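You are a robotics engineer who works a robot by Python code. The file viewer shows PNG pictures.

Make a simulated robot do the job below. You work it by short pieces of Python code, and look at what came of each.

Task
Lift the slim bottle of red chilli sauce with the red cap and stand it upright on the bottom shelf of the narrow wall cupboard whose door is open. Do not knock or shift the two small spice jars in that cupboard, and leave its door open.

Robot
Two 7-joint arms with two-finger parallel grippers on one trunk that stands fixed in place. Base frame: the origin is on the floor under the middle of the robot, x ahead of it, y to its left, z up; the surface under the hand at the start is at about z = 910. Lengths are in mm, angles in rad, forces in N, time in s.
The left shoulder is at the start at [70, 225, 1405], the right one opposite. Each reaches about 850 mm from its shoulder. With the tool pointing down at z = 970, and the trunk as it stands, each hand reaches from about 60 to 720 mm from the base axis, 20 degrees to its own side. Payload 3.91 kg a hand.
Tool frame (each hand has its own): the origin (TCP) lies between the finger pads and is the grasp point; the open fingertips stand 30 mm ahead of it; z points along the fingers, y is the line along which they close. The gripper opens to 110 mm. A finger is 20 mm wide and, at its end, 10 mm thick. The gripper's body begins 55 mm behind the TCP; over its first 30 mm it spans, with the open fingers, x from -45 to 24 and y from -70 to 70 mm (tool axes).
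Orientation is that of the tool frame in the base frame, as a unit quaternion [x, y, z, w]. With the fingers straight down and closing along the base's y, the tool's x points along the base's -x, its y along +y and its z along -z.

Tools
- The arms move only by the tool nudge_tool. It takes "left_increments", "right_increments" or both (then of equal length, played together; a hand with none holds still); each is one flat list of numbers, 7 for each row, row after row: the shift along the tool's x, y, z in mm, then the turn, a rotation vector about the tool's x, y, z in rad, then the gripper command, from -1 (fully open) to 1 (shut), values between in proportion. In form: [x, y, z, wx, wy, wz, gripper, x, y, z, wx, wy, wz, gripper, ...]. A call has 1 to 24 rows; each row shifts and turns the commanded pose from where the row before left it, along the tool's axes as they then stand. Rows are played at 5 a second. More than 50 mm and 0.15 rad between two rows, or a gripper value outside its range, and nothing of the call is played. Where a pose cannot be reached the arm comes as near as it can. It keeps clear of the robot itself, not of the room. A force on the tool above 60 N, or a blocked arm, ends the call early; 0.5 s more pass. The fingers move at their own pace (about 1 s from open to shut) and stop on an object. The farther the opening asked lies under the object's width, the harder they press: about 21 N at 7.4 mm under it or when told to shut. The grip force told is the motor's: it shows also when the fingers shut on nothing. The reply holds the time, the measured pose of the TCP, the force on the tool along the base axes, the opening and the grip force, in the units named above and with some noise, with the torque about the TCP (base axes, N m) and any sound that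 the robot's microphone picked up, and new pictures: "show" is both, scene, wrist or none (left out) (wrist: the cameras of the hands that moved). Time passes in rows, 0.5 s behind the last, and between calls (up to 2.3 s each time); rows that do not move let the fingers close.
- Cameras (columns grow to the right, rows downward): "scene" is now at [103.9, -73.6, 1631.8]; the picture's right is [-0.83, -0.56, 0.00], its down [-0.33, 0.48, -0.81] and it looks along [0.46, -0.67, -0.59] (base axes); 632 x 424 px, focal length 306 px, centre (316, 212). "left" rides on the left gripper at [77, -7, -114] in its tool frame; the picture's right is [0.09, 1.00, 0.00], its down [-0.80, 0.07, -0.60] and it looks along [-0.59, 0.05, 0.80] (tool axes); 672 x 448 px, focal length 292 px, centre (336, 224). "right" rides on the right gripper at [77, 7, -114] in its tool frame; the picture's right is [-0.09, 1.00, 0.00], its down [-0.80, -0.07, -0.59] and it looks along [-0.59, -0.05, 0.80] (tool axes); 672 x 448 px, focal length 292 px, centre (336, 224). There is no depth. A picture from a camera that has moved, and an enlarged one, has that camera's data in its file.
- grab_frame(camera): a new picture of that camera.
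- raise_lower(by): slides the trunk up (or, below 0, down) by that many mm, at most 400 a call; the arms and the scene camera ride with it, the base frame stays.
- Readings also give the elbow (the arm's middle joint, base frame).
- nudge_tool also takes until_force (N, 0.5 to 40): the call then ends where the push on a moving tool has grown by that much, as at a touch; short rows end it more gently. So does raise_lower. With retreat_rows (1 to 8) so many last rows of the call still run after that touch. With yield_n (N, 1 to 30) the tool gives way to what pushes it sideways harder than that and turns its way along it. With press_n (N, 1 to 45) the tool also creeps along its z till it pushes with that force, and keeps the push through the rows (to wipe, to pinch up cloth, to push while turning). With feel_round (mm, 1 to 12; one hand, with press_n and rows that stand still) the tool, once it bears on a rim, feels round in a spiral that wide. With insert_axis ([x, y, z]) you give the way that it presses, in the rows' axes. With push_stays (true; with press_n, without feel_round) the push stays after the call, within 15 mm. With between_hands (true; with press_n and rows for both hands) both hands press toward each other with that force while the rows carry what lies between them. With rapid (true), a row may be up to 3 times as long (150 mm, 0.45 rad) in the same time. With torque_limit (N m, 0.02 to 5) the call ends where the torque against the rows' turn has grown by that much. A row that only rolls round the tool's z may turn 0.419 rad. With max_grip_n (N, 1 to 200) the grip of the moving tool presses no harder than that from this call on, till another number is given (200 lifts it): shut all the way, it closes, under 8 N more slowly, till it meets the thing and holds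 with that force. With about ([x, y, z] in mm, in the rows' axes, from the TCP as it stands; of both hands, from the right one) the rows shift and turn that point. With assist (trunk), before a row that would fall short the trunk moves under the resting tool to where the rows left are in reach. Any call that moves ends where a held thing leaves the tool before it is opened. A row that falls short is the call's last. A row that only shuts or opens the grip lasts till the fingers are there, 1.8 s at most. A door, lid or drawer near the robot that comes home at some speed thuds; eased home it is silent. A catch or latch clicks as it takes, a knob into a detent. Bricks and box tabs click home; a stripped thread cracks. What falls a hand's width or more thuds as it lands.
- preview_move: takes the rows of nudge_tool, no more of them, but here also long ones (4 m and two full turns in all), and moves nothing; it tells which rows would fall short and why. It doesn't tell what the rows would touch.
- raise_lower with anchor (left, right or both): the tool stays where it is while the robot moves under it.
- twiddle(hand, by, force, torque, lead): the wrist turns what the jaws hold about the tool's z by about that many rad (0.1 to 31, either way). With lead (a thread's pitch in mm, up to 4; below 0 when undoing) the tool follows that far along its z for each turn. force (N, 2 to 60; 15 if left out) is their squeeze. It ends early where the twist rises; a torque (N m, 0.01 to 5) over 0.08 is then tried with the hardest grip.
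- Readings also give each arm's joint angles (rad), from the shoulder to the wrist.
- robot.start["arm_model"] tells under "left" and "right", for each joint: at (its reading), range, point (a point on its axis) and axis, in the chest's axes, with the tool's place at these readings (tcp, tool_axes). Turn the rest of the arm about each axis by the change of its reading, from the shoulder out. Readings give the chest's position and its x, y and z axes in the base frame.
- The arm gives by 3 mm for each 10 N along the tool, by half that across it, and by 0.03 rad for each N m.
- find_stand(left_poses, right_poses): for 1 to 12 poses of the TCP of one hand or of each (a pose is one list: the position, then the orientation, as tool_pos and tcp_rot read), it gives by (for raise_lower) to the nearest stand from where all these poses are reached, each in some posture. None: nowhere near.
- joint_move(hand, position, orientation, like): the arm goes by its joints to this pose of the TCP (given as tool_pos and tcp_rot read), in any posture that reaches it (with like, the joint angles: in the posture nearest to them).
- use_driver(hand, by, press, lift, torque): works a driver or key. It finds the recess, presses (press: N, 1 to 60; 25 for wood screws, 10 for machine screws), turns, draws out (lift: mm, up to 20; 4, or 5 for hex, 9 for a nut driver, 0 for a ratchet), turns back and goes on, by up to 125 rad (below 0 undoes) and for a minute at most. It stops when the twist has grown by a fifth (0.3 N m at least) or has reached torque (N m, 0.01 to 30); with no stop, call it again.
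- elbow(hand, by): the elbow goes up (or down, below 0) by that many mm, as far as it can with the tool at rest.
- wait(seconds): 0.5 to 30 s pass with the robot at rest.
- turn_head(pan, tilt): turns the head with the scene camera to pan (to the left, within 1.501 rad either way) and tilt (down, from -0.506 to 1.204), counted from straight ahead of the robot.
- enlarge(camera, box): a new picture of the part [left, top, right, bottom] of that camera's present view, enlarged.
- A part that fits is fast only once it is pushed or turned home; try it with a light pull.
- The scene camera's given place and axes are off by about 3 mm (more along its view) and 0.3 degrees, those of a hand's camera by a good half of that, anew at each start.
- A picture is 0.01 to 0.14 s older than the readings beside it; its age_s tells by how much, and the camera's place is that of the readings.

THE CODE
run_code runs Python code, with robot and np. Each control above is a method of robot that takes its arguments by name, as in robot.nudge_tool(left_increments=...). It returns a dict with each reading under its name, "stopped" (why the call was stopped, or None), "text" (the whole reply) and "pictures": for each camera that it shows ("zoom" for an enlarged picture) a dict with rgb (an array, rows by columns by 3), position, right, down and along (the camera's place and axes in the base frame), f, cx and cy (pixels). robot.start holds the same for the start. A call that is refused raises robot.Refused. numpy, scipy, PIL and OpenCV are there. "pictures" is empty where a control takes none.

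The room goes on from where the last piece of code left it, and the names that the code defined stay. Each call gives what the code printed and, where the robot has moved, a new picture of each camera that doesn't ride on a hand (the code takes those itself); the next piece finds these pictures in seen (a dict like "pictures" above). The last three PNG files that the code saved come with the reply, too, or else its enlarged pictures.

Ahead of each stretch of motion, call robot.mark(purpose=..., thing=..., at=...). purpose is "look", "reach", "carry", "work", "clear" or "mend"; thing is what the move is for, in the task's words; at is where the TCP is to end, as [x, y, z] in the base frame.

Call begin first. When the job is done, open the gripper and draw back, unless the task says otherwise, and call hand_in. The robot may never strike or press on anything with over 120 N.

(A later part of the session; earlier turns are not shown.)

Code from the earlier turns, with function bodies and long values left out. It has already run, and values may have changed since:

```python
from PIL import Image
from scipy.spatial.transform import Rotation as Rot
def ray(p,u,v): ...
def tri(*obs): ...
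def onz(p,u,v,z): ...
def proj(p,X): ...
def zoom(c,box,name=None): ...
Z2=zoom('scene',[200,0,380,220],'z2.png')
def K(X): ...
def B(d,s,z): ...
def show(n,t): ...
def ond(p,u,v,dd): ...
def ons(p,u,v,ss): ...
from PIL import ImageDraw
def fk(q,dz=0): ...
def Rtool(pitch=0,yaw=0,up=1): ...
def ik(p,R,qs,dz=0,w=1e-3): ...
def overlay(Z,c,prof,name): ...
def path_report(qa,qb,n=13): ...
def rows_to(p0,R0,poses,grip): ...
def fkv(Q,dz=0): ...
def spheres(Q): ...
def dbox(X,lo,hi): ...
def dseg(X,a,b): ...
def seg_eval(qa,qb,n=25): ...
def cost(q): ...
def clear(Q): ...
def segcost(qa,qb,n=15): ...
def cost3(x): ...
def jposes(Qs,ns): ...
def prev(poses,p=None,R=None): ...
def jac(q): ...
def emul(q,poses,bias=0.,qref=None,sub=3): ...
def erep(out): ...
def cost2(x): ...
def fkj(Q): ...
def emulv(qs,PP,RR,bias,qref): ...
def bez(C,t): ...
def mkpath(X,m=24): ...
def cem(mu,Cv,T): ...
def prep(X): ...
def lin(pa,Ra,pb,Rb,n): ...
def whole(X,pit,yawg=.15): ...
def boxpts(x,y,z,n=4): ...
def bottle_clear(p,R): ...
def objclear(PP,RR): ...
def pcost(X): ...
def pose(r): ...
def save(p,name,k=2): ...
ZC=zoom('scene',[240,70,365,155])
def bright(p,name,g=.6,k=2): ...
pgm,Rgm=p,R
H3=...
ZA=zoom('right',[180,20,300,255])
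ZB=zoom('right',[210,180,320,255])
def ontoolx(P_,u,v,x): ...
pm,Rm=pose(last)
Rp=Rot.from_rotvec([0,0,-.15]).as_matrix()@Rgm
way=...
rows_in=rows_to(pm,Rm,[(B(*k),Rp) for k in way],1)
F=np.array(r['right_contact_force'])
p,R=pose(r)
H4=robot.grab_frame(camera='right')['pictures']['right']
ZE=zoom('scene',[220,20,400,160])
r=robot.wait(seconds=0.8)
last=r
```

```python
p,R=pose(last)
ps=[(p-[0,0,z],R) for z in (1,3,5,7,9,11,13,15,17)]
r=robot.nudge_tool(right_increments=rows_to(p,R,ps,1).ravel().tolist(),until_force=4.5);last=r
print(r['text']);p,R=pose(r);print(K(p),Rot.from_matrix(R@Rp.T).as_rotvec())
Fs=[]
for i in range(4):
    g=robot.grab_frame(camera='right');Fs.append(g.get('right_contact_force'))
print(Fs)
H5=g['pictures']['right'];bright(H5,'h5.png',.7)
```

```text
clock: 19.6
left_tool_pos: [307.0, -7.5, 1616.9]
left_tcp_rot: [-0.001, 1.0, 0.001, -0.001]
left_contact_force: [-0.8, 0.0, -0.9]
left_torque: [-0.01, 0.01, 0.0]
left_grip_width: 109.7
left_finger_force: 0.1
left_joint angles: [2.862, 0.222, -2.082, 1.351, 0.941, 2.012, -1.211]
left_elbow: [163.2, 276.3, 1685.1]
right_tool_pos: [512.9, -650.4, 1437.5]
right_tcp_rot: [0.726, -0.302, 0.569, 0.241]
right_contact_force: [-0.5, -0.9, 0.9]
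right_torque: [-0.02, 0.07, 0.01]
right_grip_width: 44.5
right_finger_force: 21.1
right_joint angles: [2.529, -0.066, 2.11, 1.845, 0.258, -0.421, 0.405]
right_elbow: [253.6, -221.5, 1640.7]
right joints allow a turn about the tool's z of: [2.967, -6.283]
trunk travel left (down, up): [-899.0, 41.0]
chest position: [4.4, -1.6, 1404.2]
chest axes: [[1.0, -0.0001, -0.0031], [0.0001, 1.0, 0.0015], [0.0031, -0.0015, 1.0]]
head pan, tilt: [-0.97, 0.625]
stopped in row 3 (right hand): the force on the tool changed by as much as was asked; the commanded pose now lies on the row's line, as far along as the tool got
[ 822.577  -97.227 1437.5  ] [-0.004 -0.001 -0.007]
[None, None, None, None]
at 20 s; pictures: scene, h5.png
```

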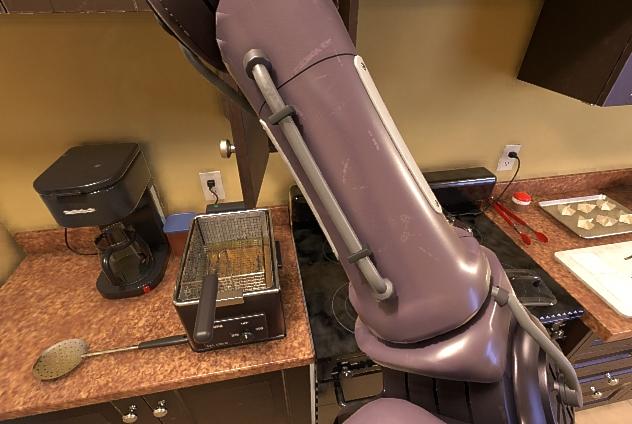

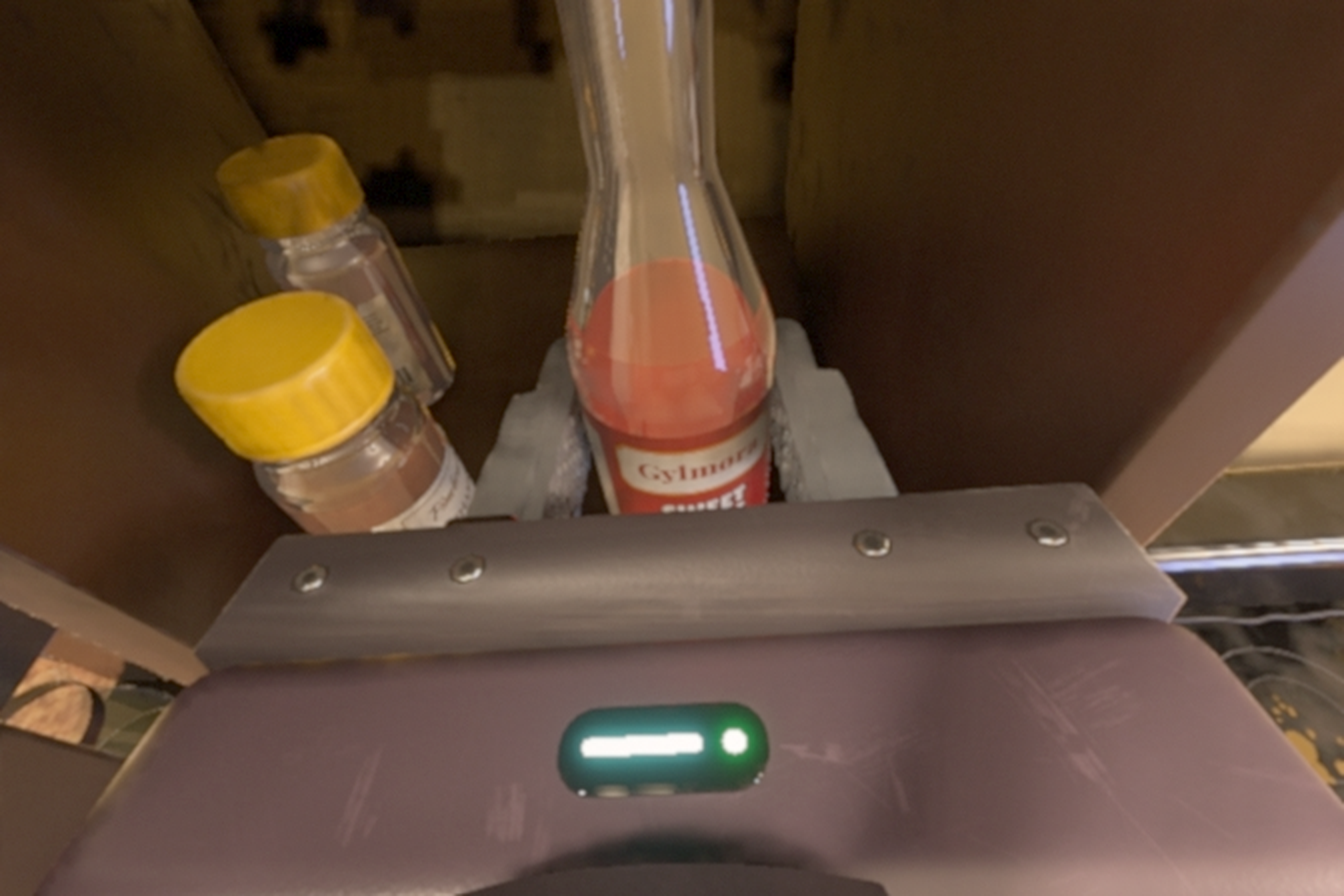

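```python
robot.mark(purpose='clear',thing='slim bottle of red chilli sauce',at=B(675,-104,1465).round().tolist())
r=robot.nudge_tool(right_increments=[0,0,0,0,0,0,-0.15]);last=r
p,R=pose(r);print(r['stopped'],K(p),r['right_contact_force'],r['right_grip_width'],r['text'][-200:])
H6=robot.grab_frame(camera='right')['pictures']['right'];bright(H6,'h6.png',.7)
k=K(p)
way=[(k[0]-8,k[1],k[2]+1),(k[0]-27,k[1],k[2]+4),(k[0]-53,k[1],k[2]+9),(k[0]-82,k[1]-1,k[2]+15),(k[0]-110,k[1]-3,k[2]+20),(k[0]-132,k[1]-5,k[2]+24),(k[0]-144,k[1]-6.5,k[2]+27),(675,-104,1465)]
print(prev([(B(*w),R) for w in way],p,R))
```

```text
None [ 822.86   -96.803 1437.1  ] [0.4, -0.5, 0.3] 63.6 83]
trunk travel left (down, up): [-899.0, 41.0]
chest position: [4.9, -1.5, 1404.3]
chest axes: [[1.0, 0.0001, -0.0034], [-0.0001, 1.0, 0.0013], [0.0034, -0.0013, 1.0]]
head pan, tilt: [-0.97, 0.625]
every row is in reach
at 20 s; pictures: scene, h6.png
```

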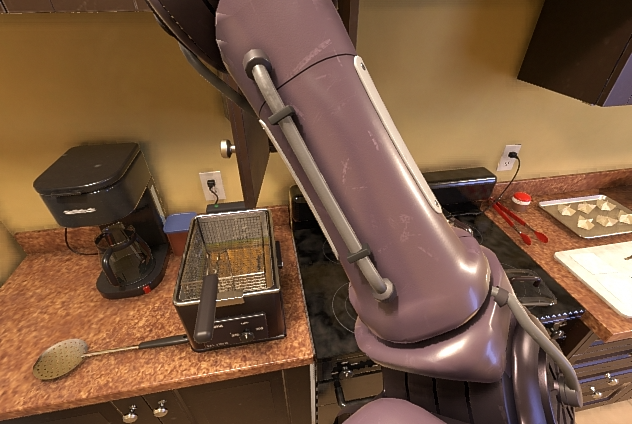

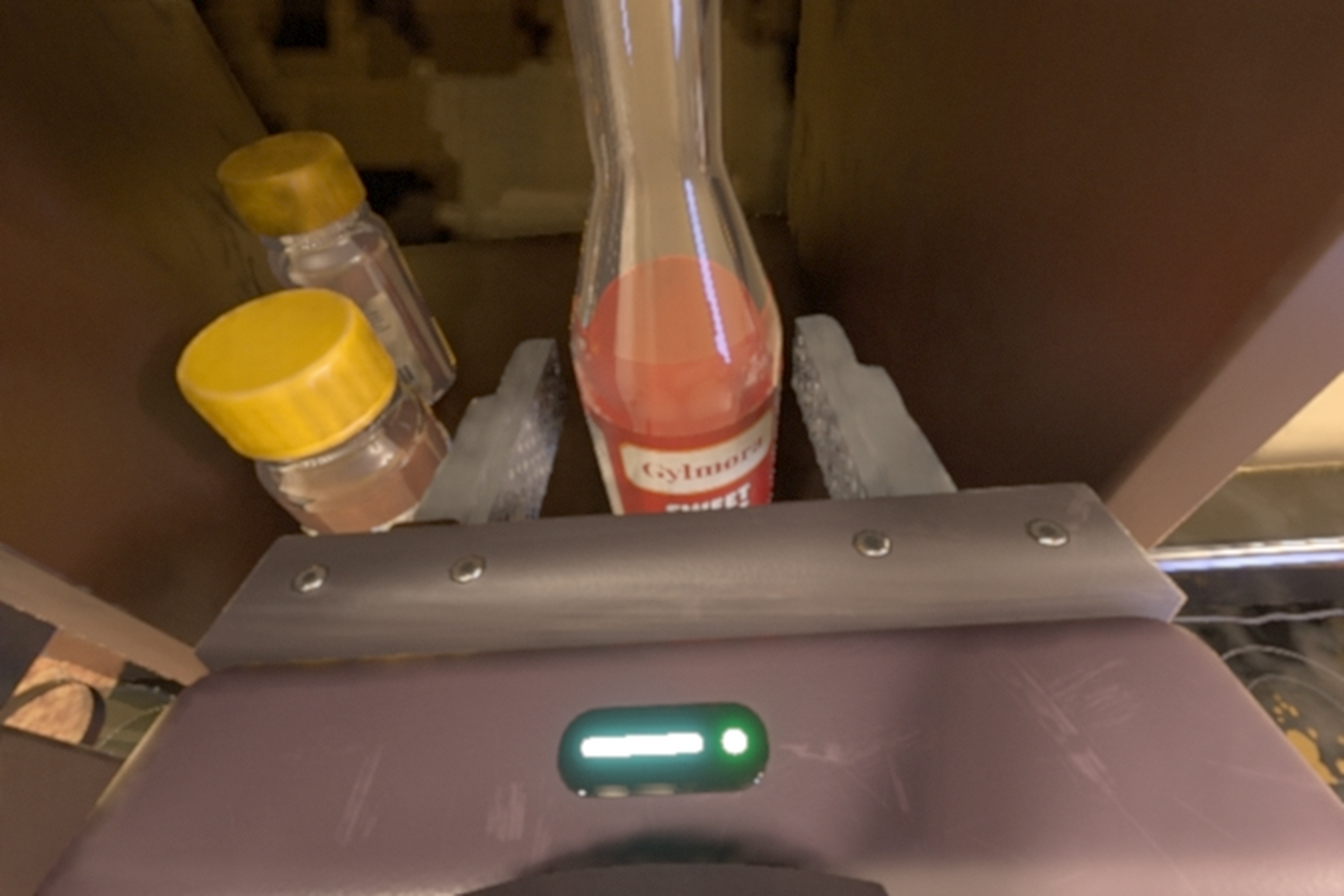

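```python
rows=rows_to(p,R,[(B(*w),R) for w in way],[-.15]*5+[-.5,-.85,-1])
r=robot.nudge_tool(right_increments=rows.ravel().tolist());last=r
print(r['text']);p,R=pose(r);print(K(p))
H7=robot.grab_frame(camera='right')['pictures']['right']
a=(255*(H7['rgb']/255.)**.7).astype(np.uint8);im=Image.fromarray(a).resize((1344,896),Image.LANCZOS);D=ImageDraw.Draw(im)
for X in ([576.1,-595.5,1463.8],[673.0,-636.4,1463.2]):
    u,v=2*proj(H7,X);D.ellipse([u-3,v-3,u+3,v+3],outline=(0,0,255))
im.save('h7.png')
ZF=zoom('scene',[200,0,380,220])
Image.fromarray(np.hstack([Z2['rgb'],ZF['rgb']])).save('zf.png')
```

```text
clock: 22.9
left_tool_pos: [308.8, -7.0, 1617.7]
left_tcp_rot: [0.0, 1.0, 0.001, -0.001]
left_contact_force: [0.4, 0.6, 0.7]
left_torque: [-0.03, 0.0, 0.05]
left_grip_width: 109.7
left_finger_force: 0.1
left_joint angles: [2.861, 0.218, -2.084, 1.349, 0.941, 2.012, -1.211]
left_elbow: [161.8, 273.5, 1686.5]
right_tool_pos: [407.1, -554.1, 1462.4]
right_tcp_rot: [0.728, -0.301, 0.568, 0.24]
right_contact_force: [-0.4, -0.5, -0.5]
right_torque: [-0.01, 0.0, 0.03]
right_grip_width: 110.1
right_finger_force: 0.1
right_joint angles: [2.967, -0.335, 2.169, 2.334, 0.265, -0.396, 0.178]
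right_elbow: [133.1, -142.7, 1685.5]
right hand out of reach, approached as far as the arm can: row 8 (row 8: the arm would meet the robot's body; short by 4.0 mm and 0.0 rad)
right joints allow a turn about the tool's z of: [2.793, 0.0]
trunk travel left (down, up): [-899.0, 41.0]
chest position: [4.8, -1.4, 1404.4]
chest axes: [[1.0, -0.0001, -0.0033], [0.0001, 1.0, 0.0013], [0.0033, -0.0013, 1.0]]
head pan, tilt: [-0.97, 0.623]
[ 679.671 -103.945 1462.4  ]
at 23 s; pictures: scene, h7.png, zf.png
```

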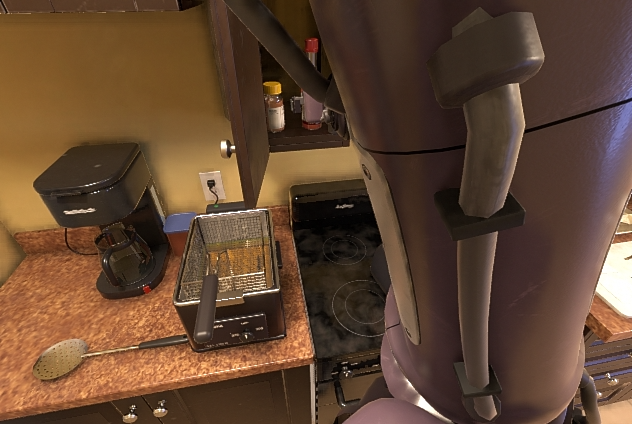

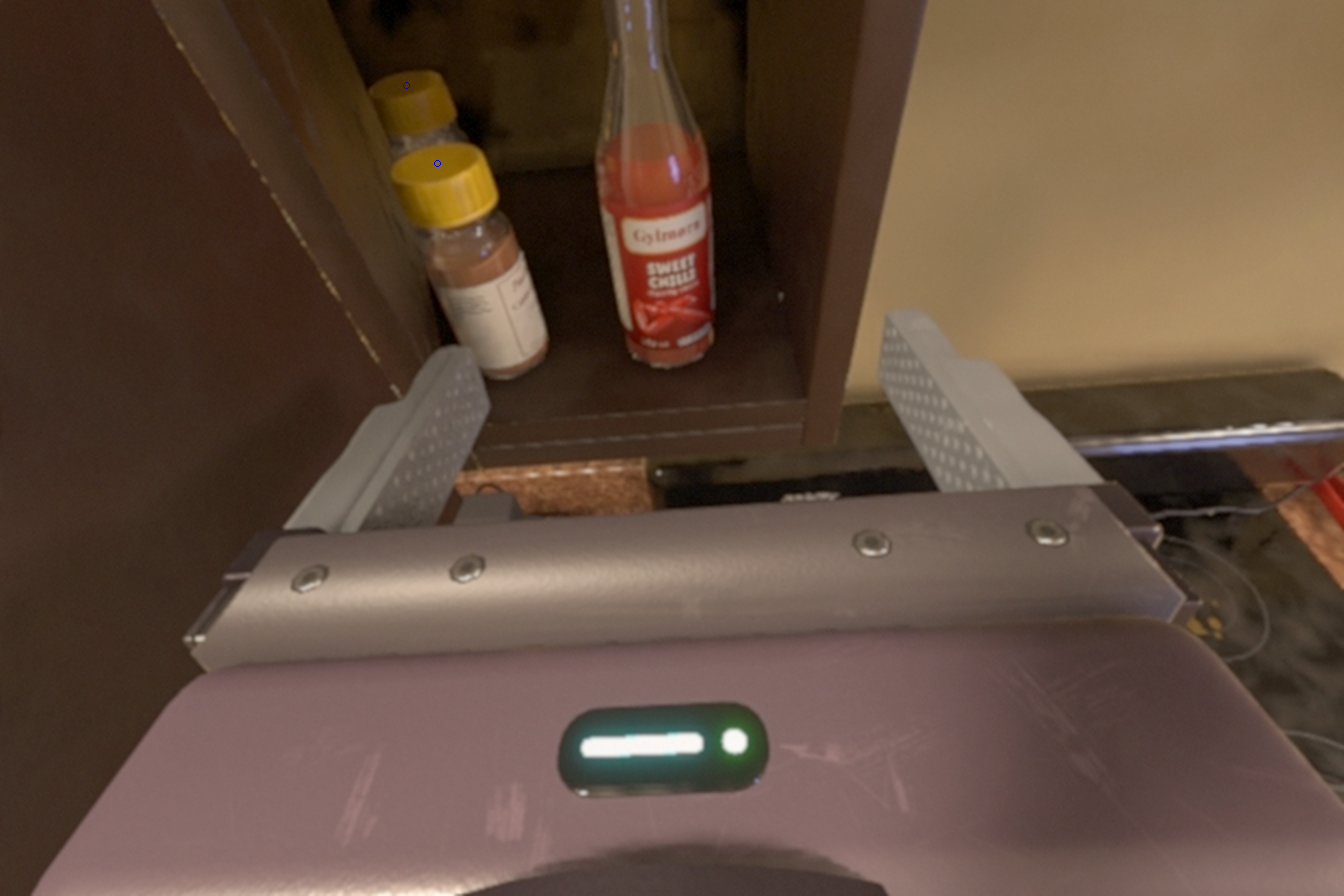

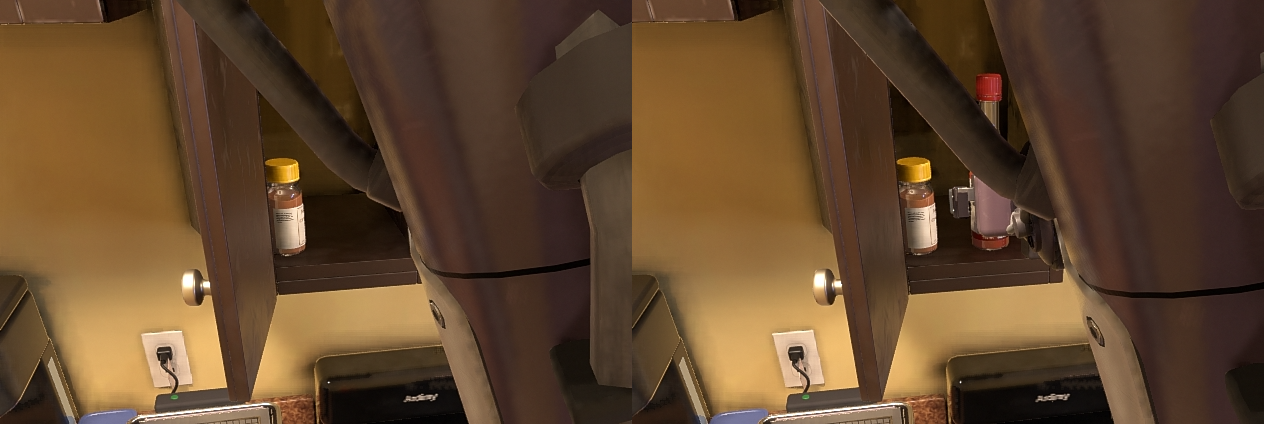

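Request:
hand_in()

```text
Handed in.
```

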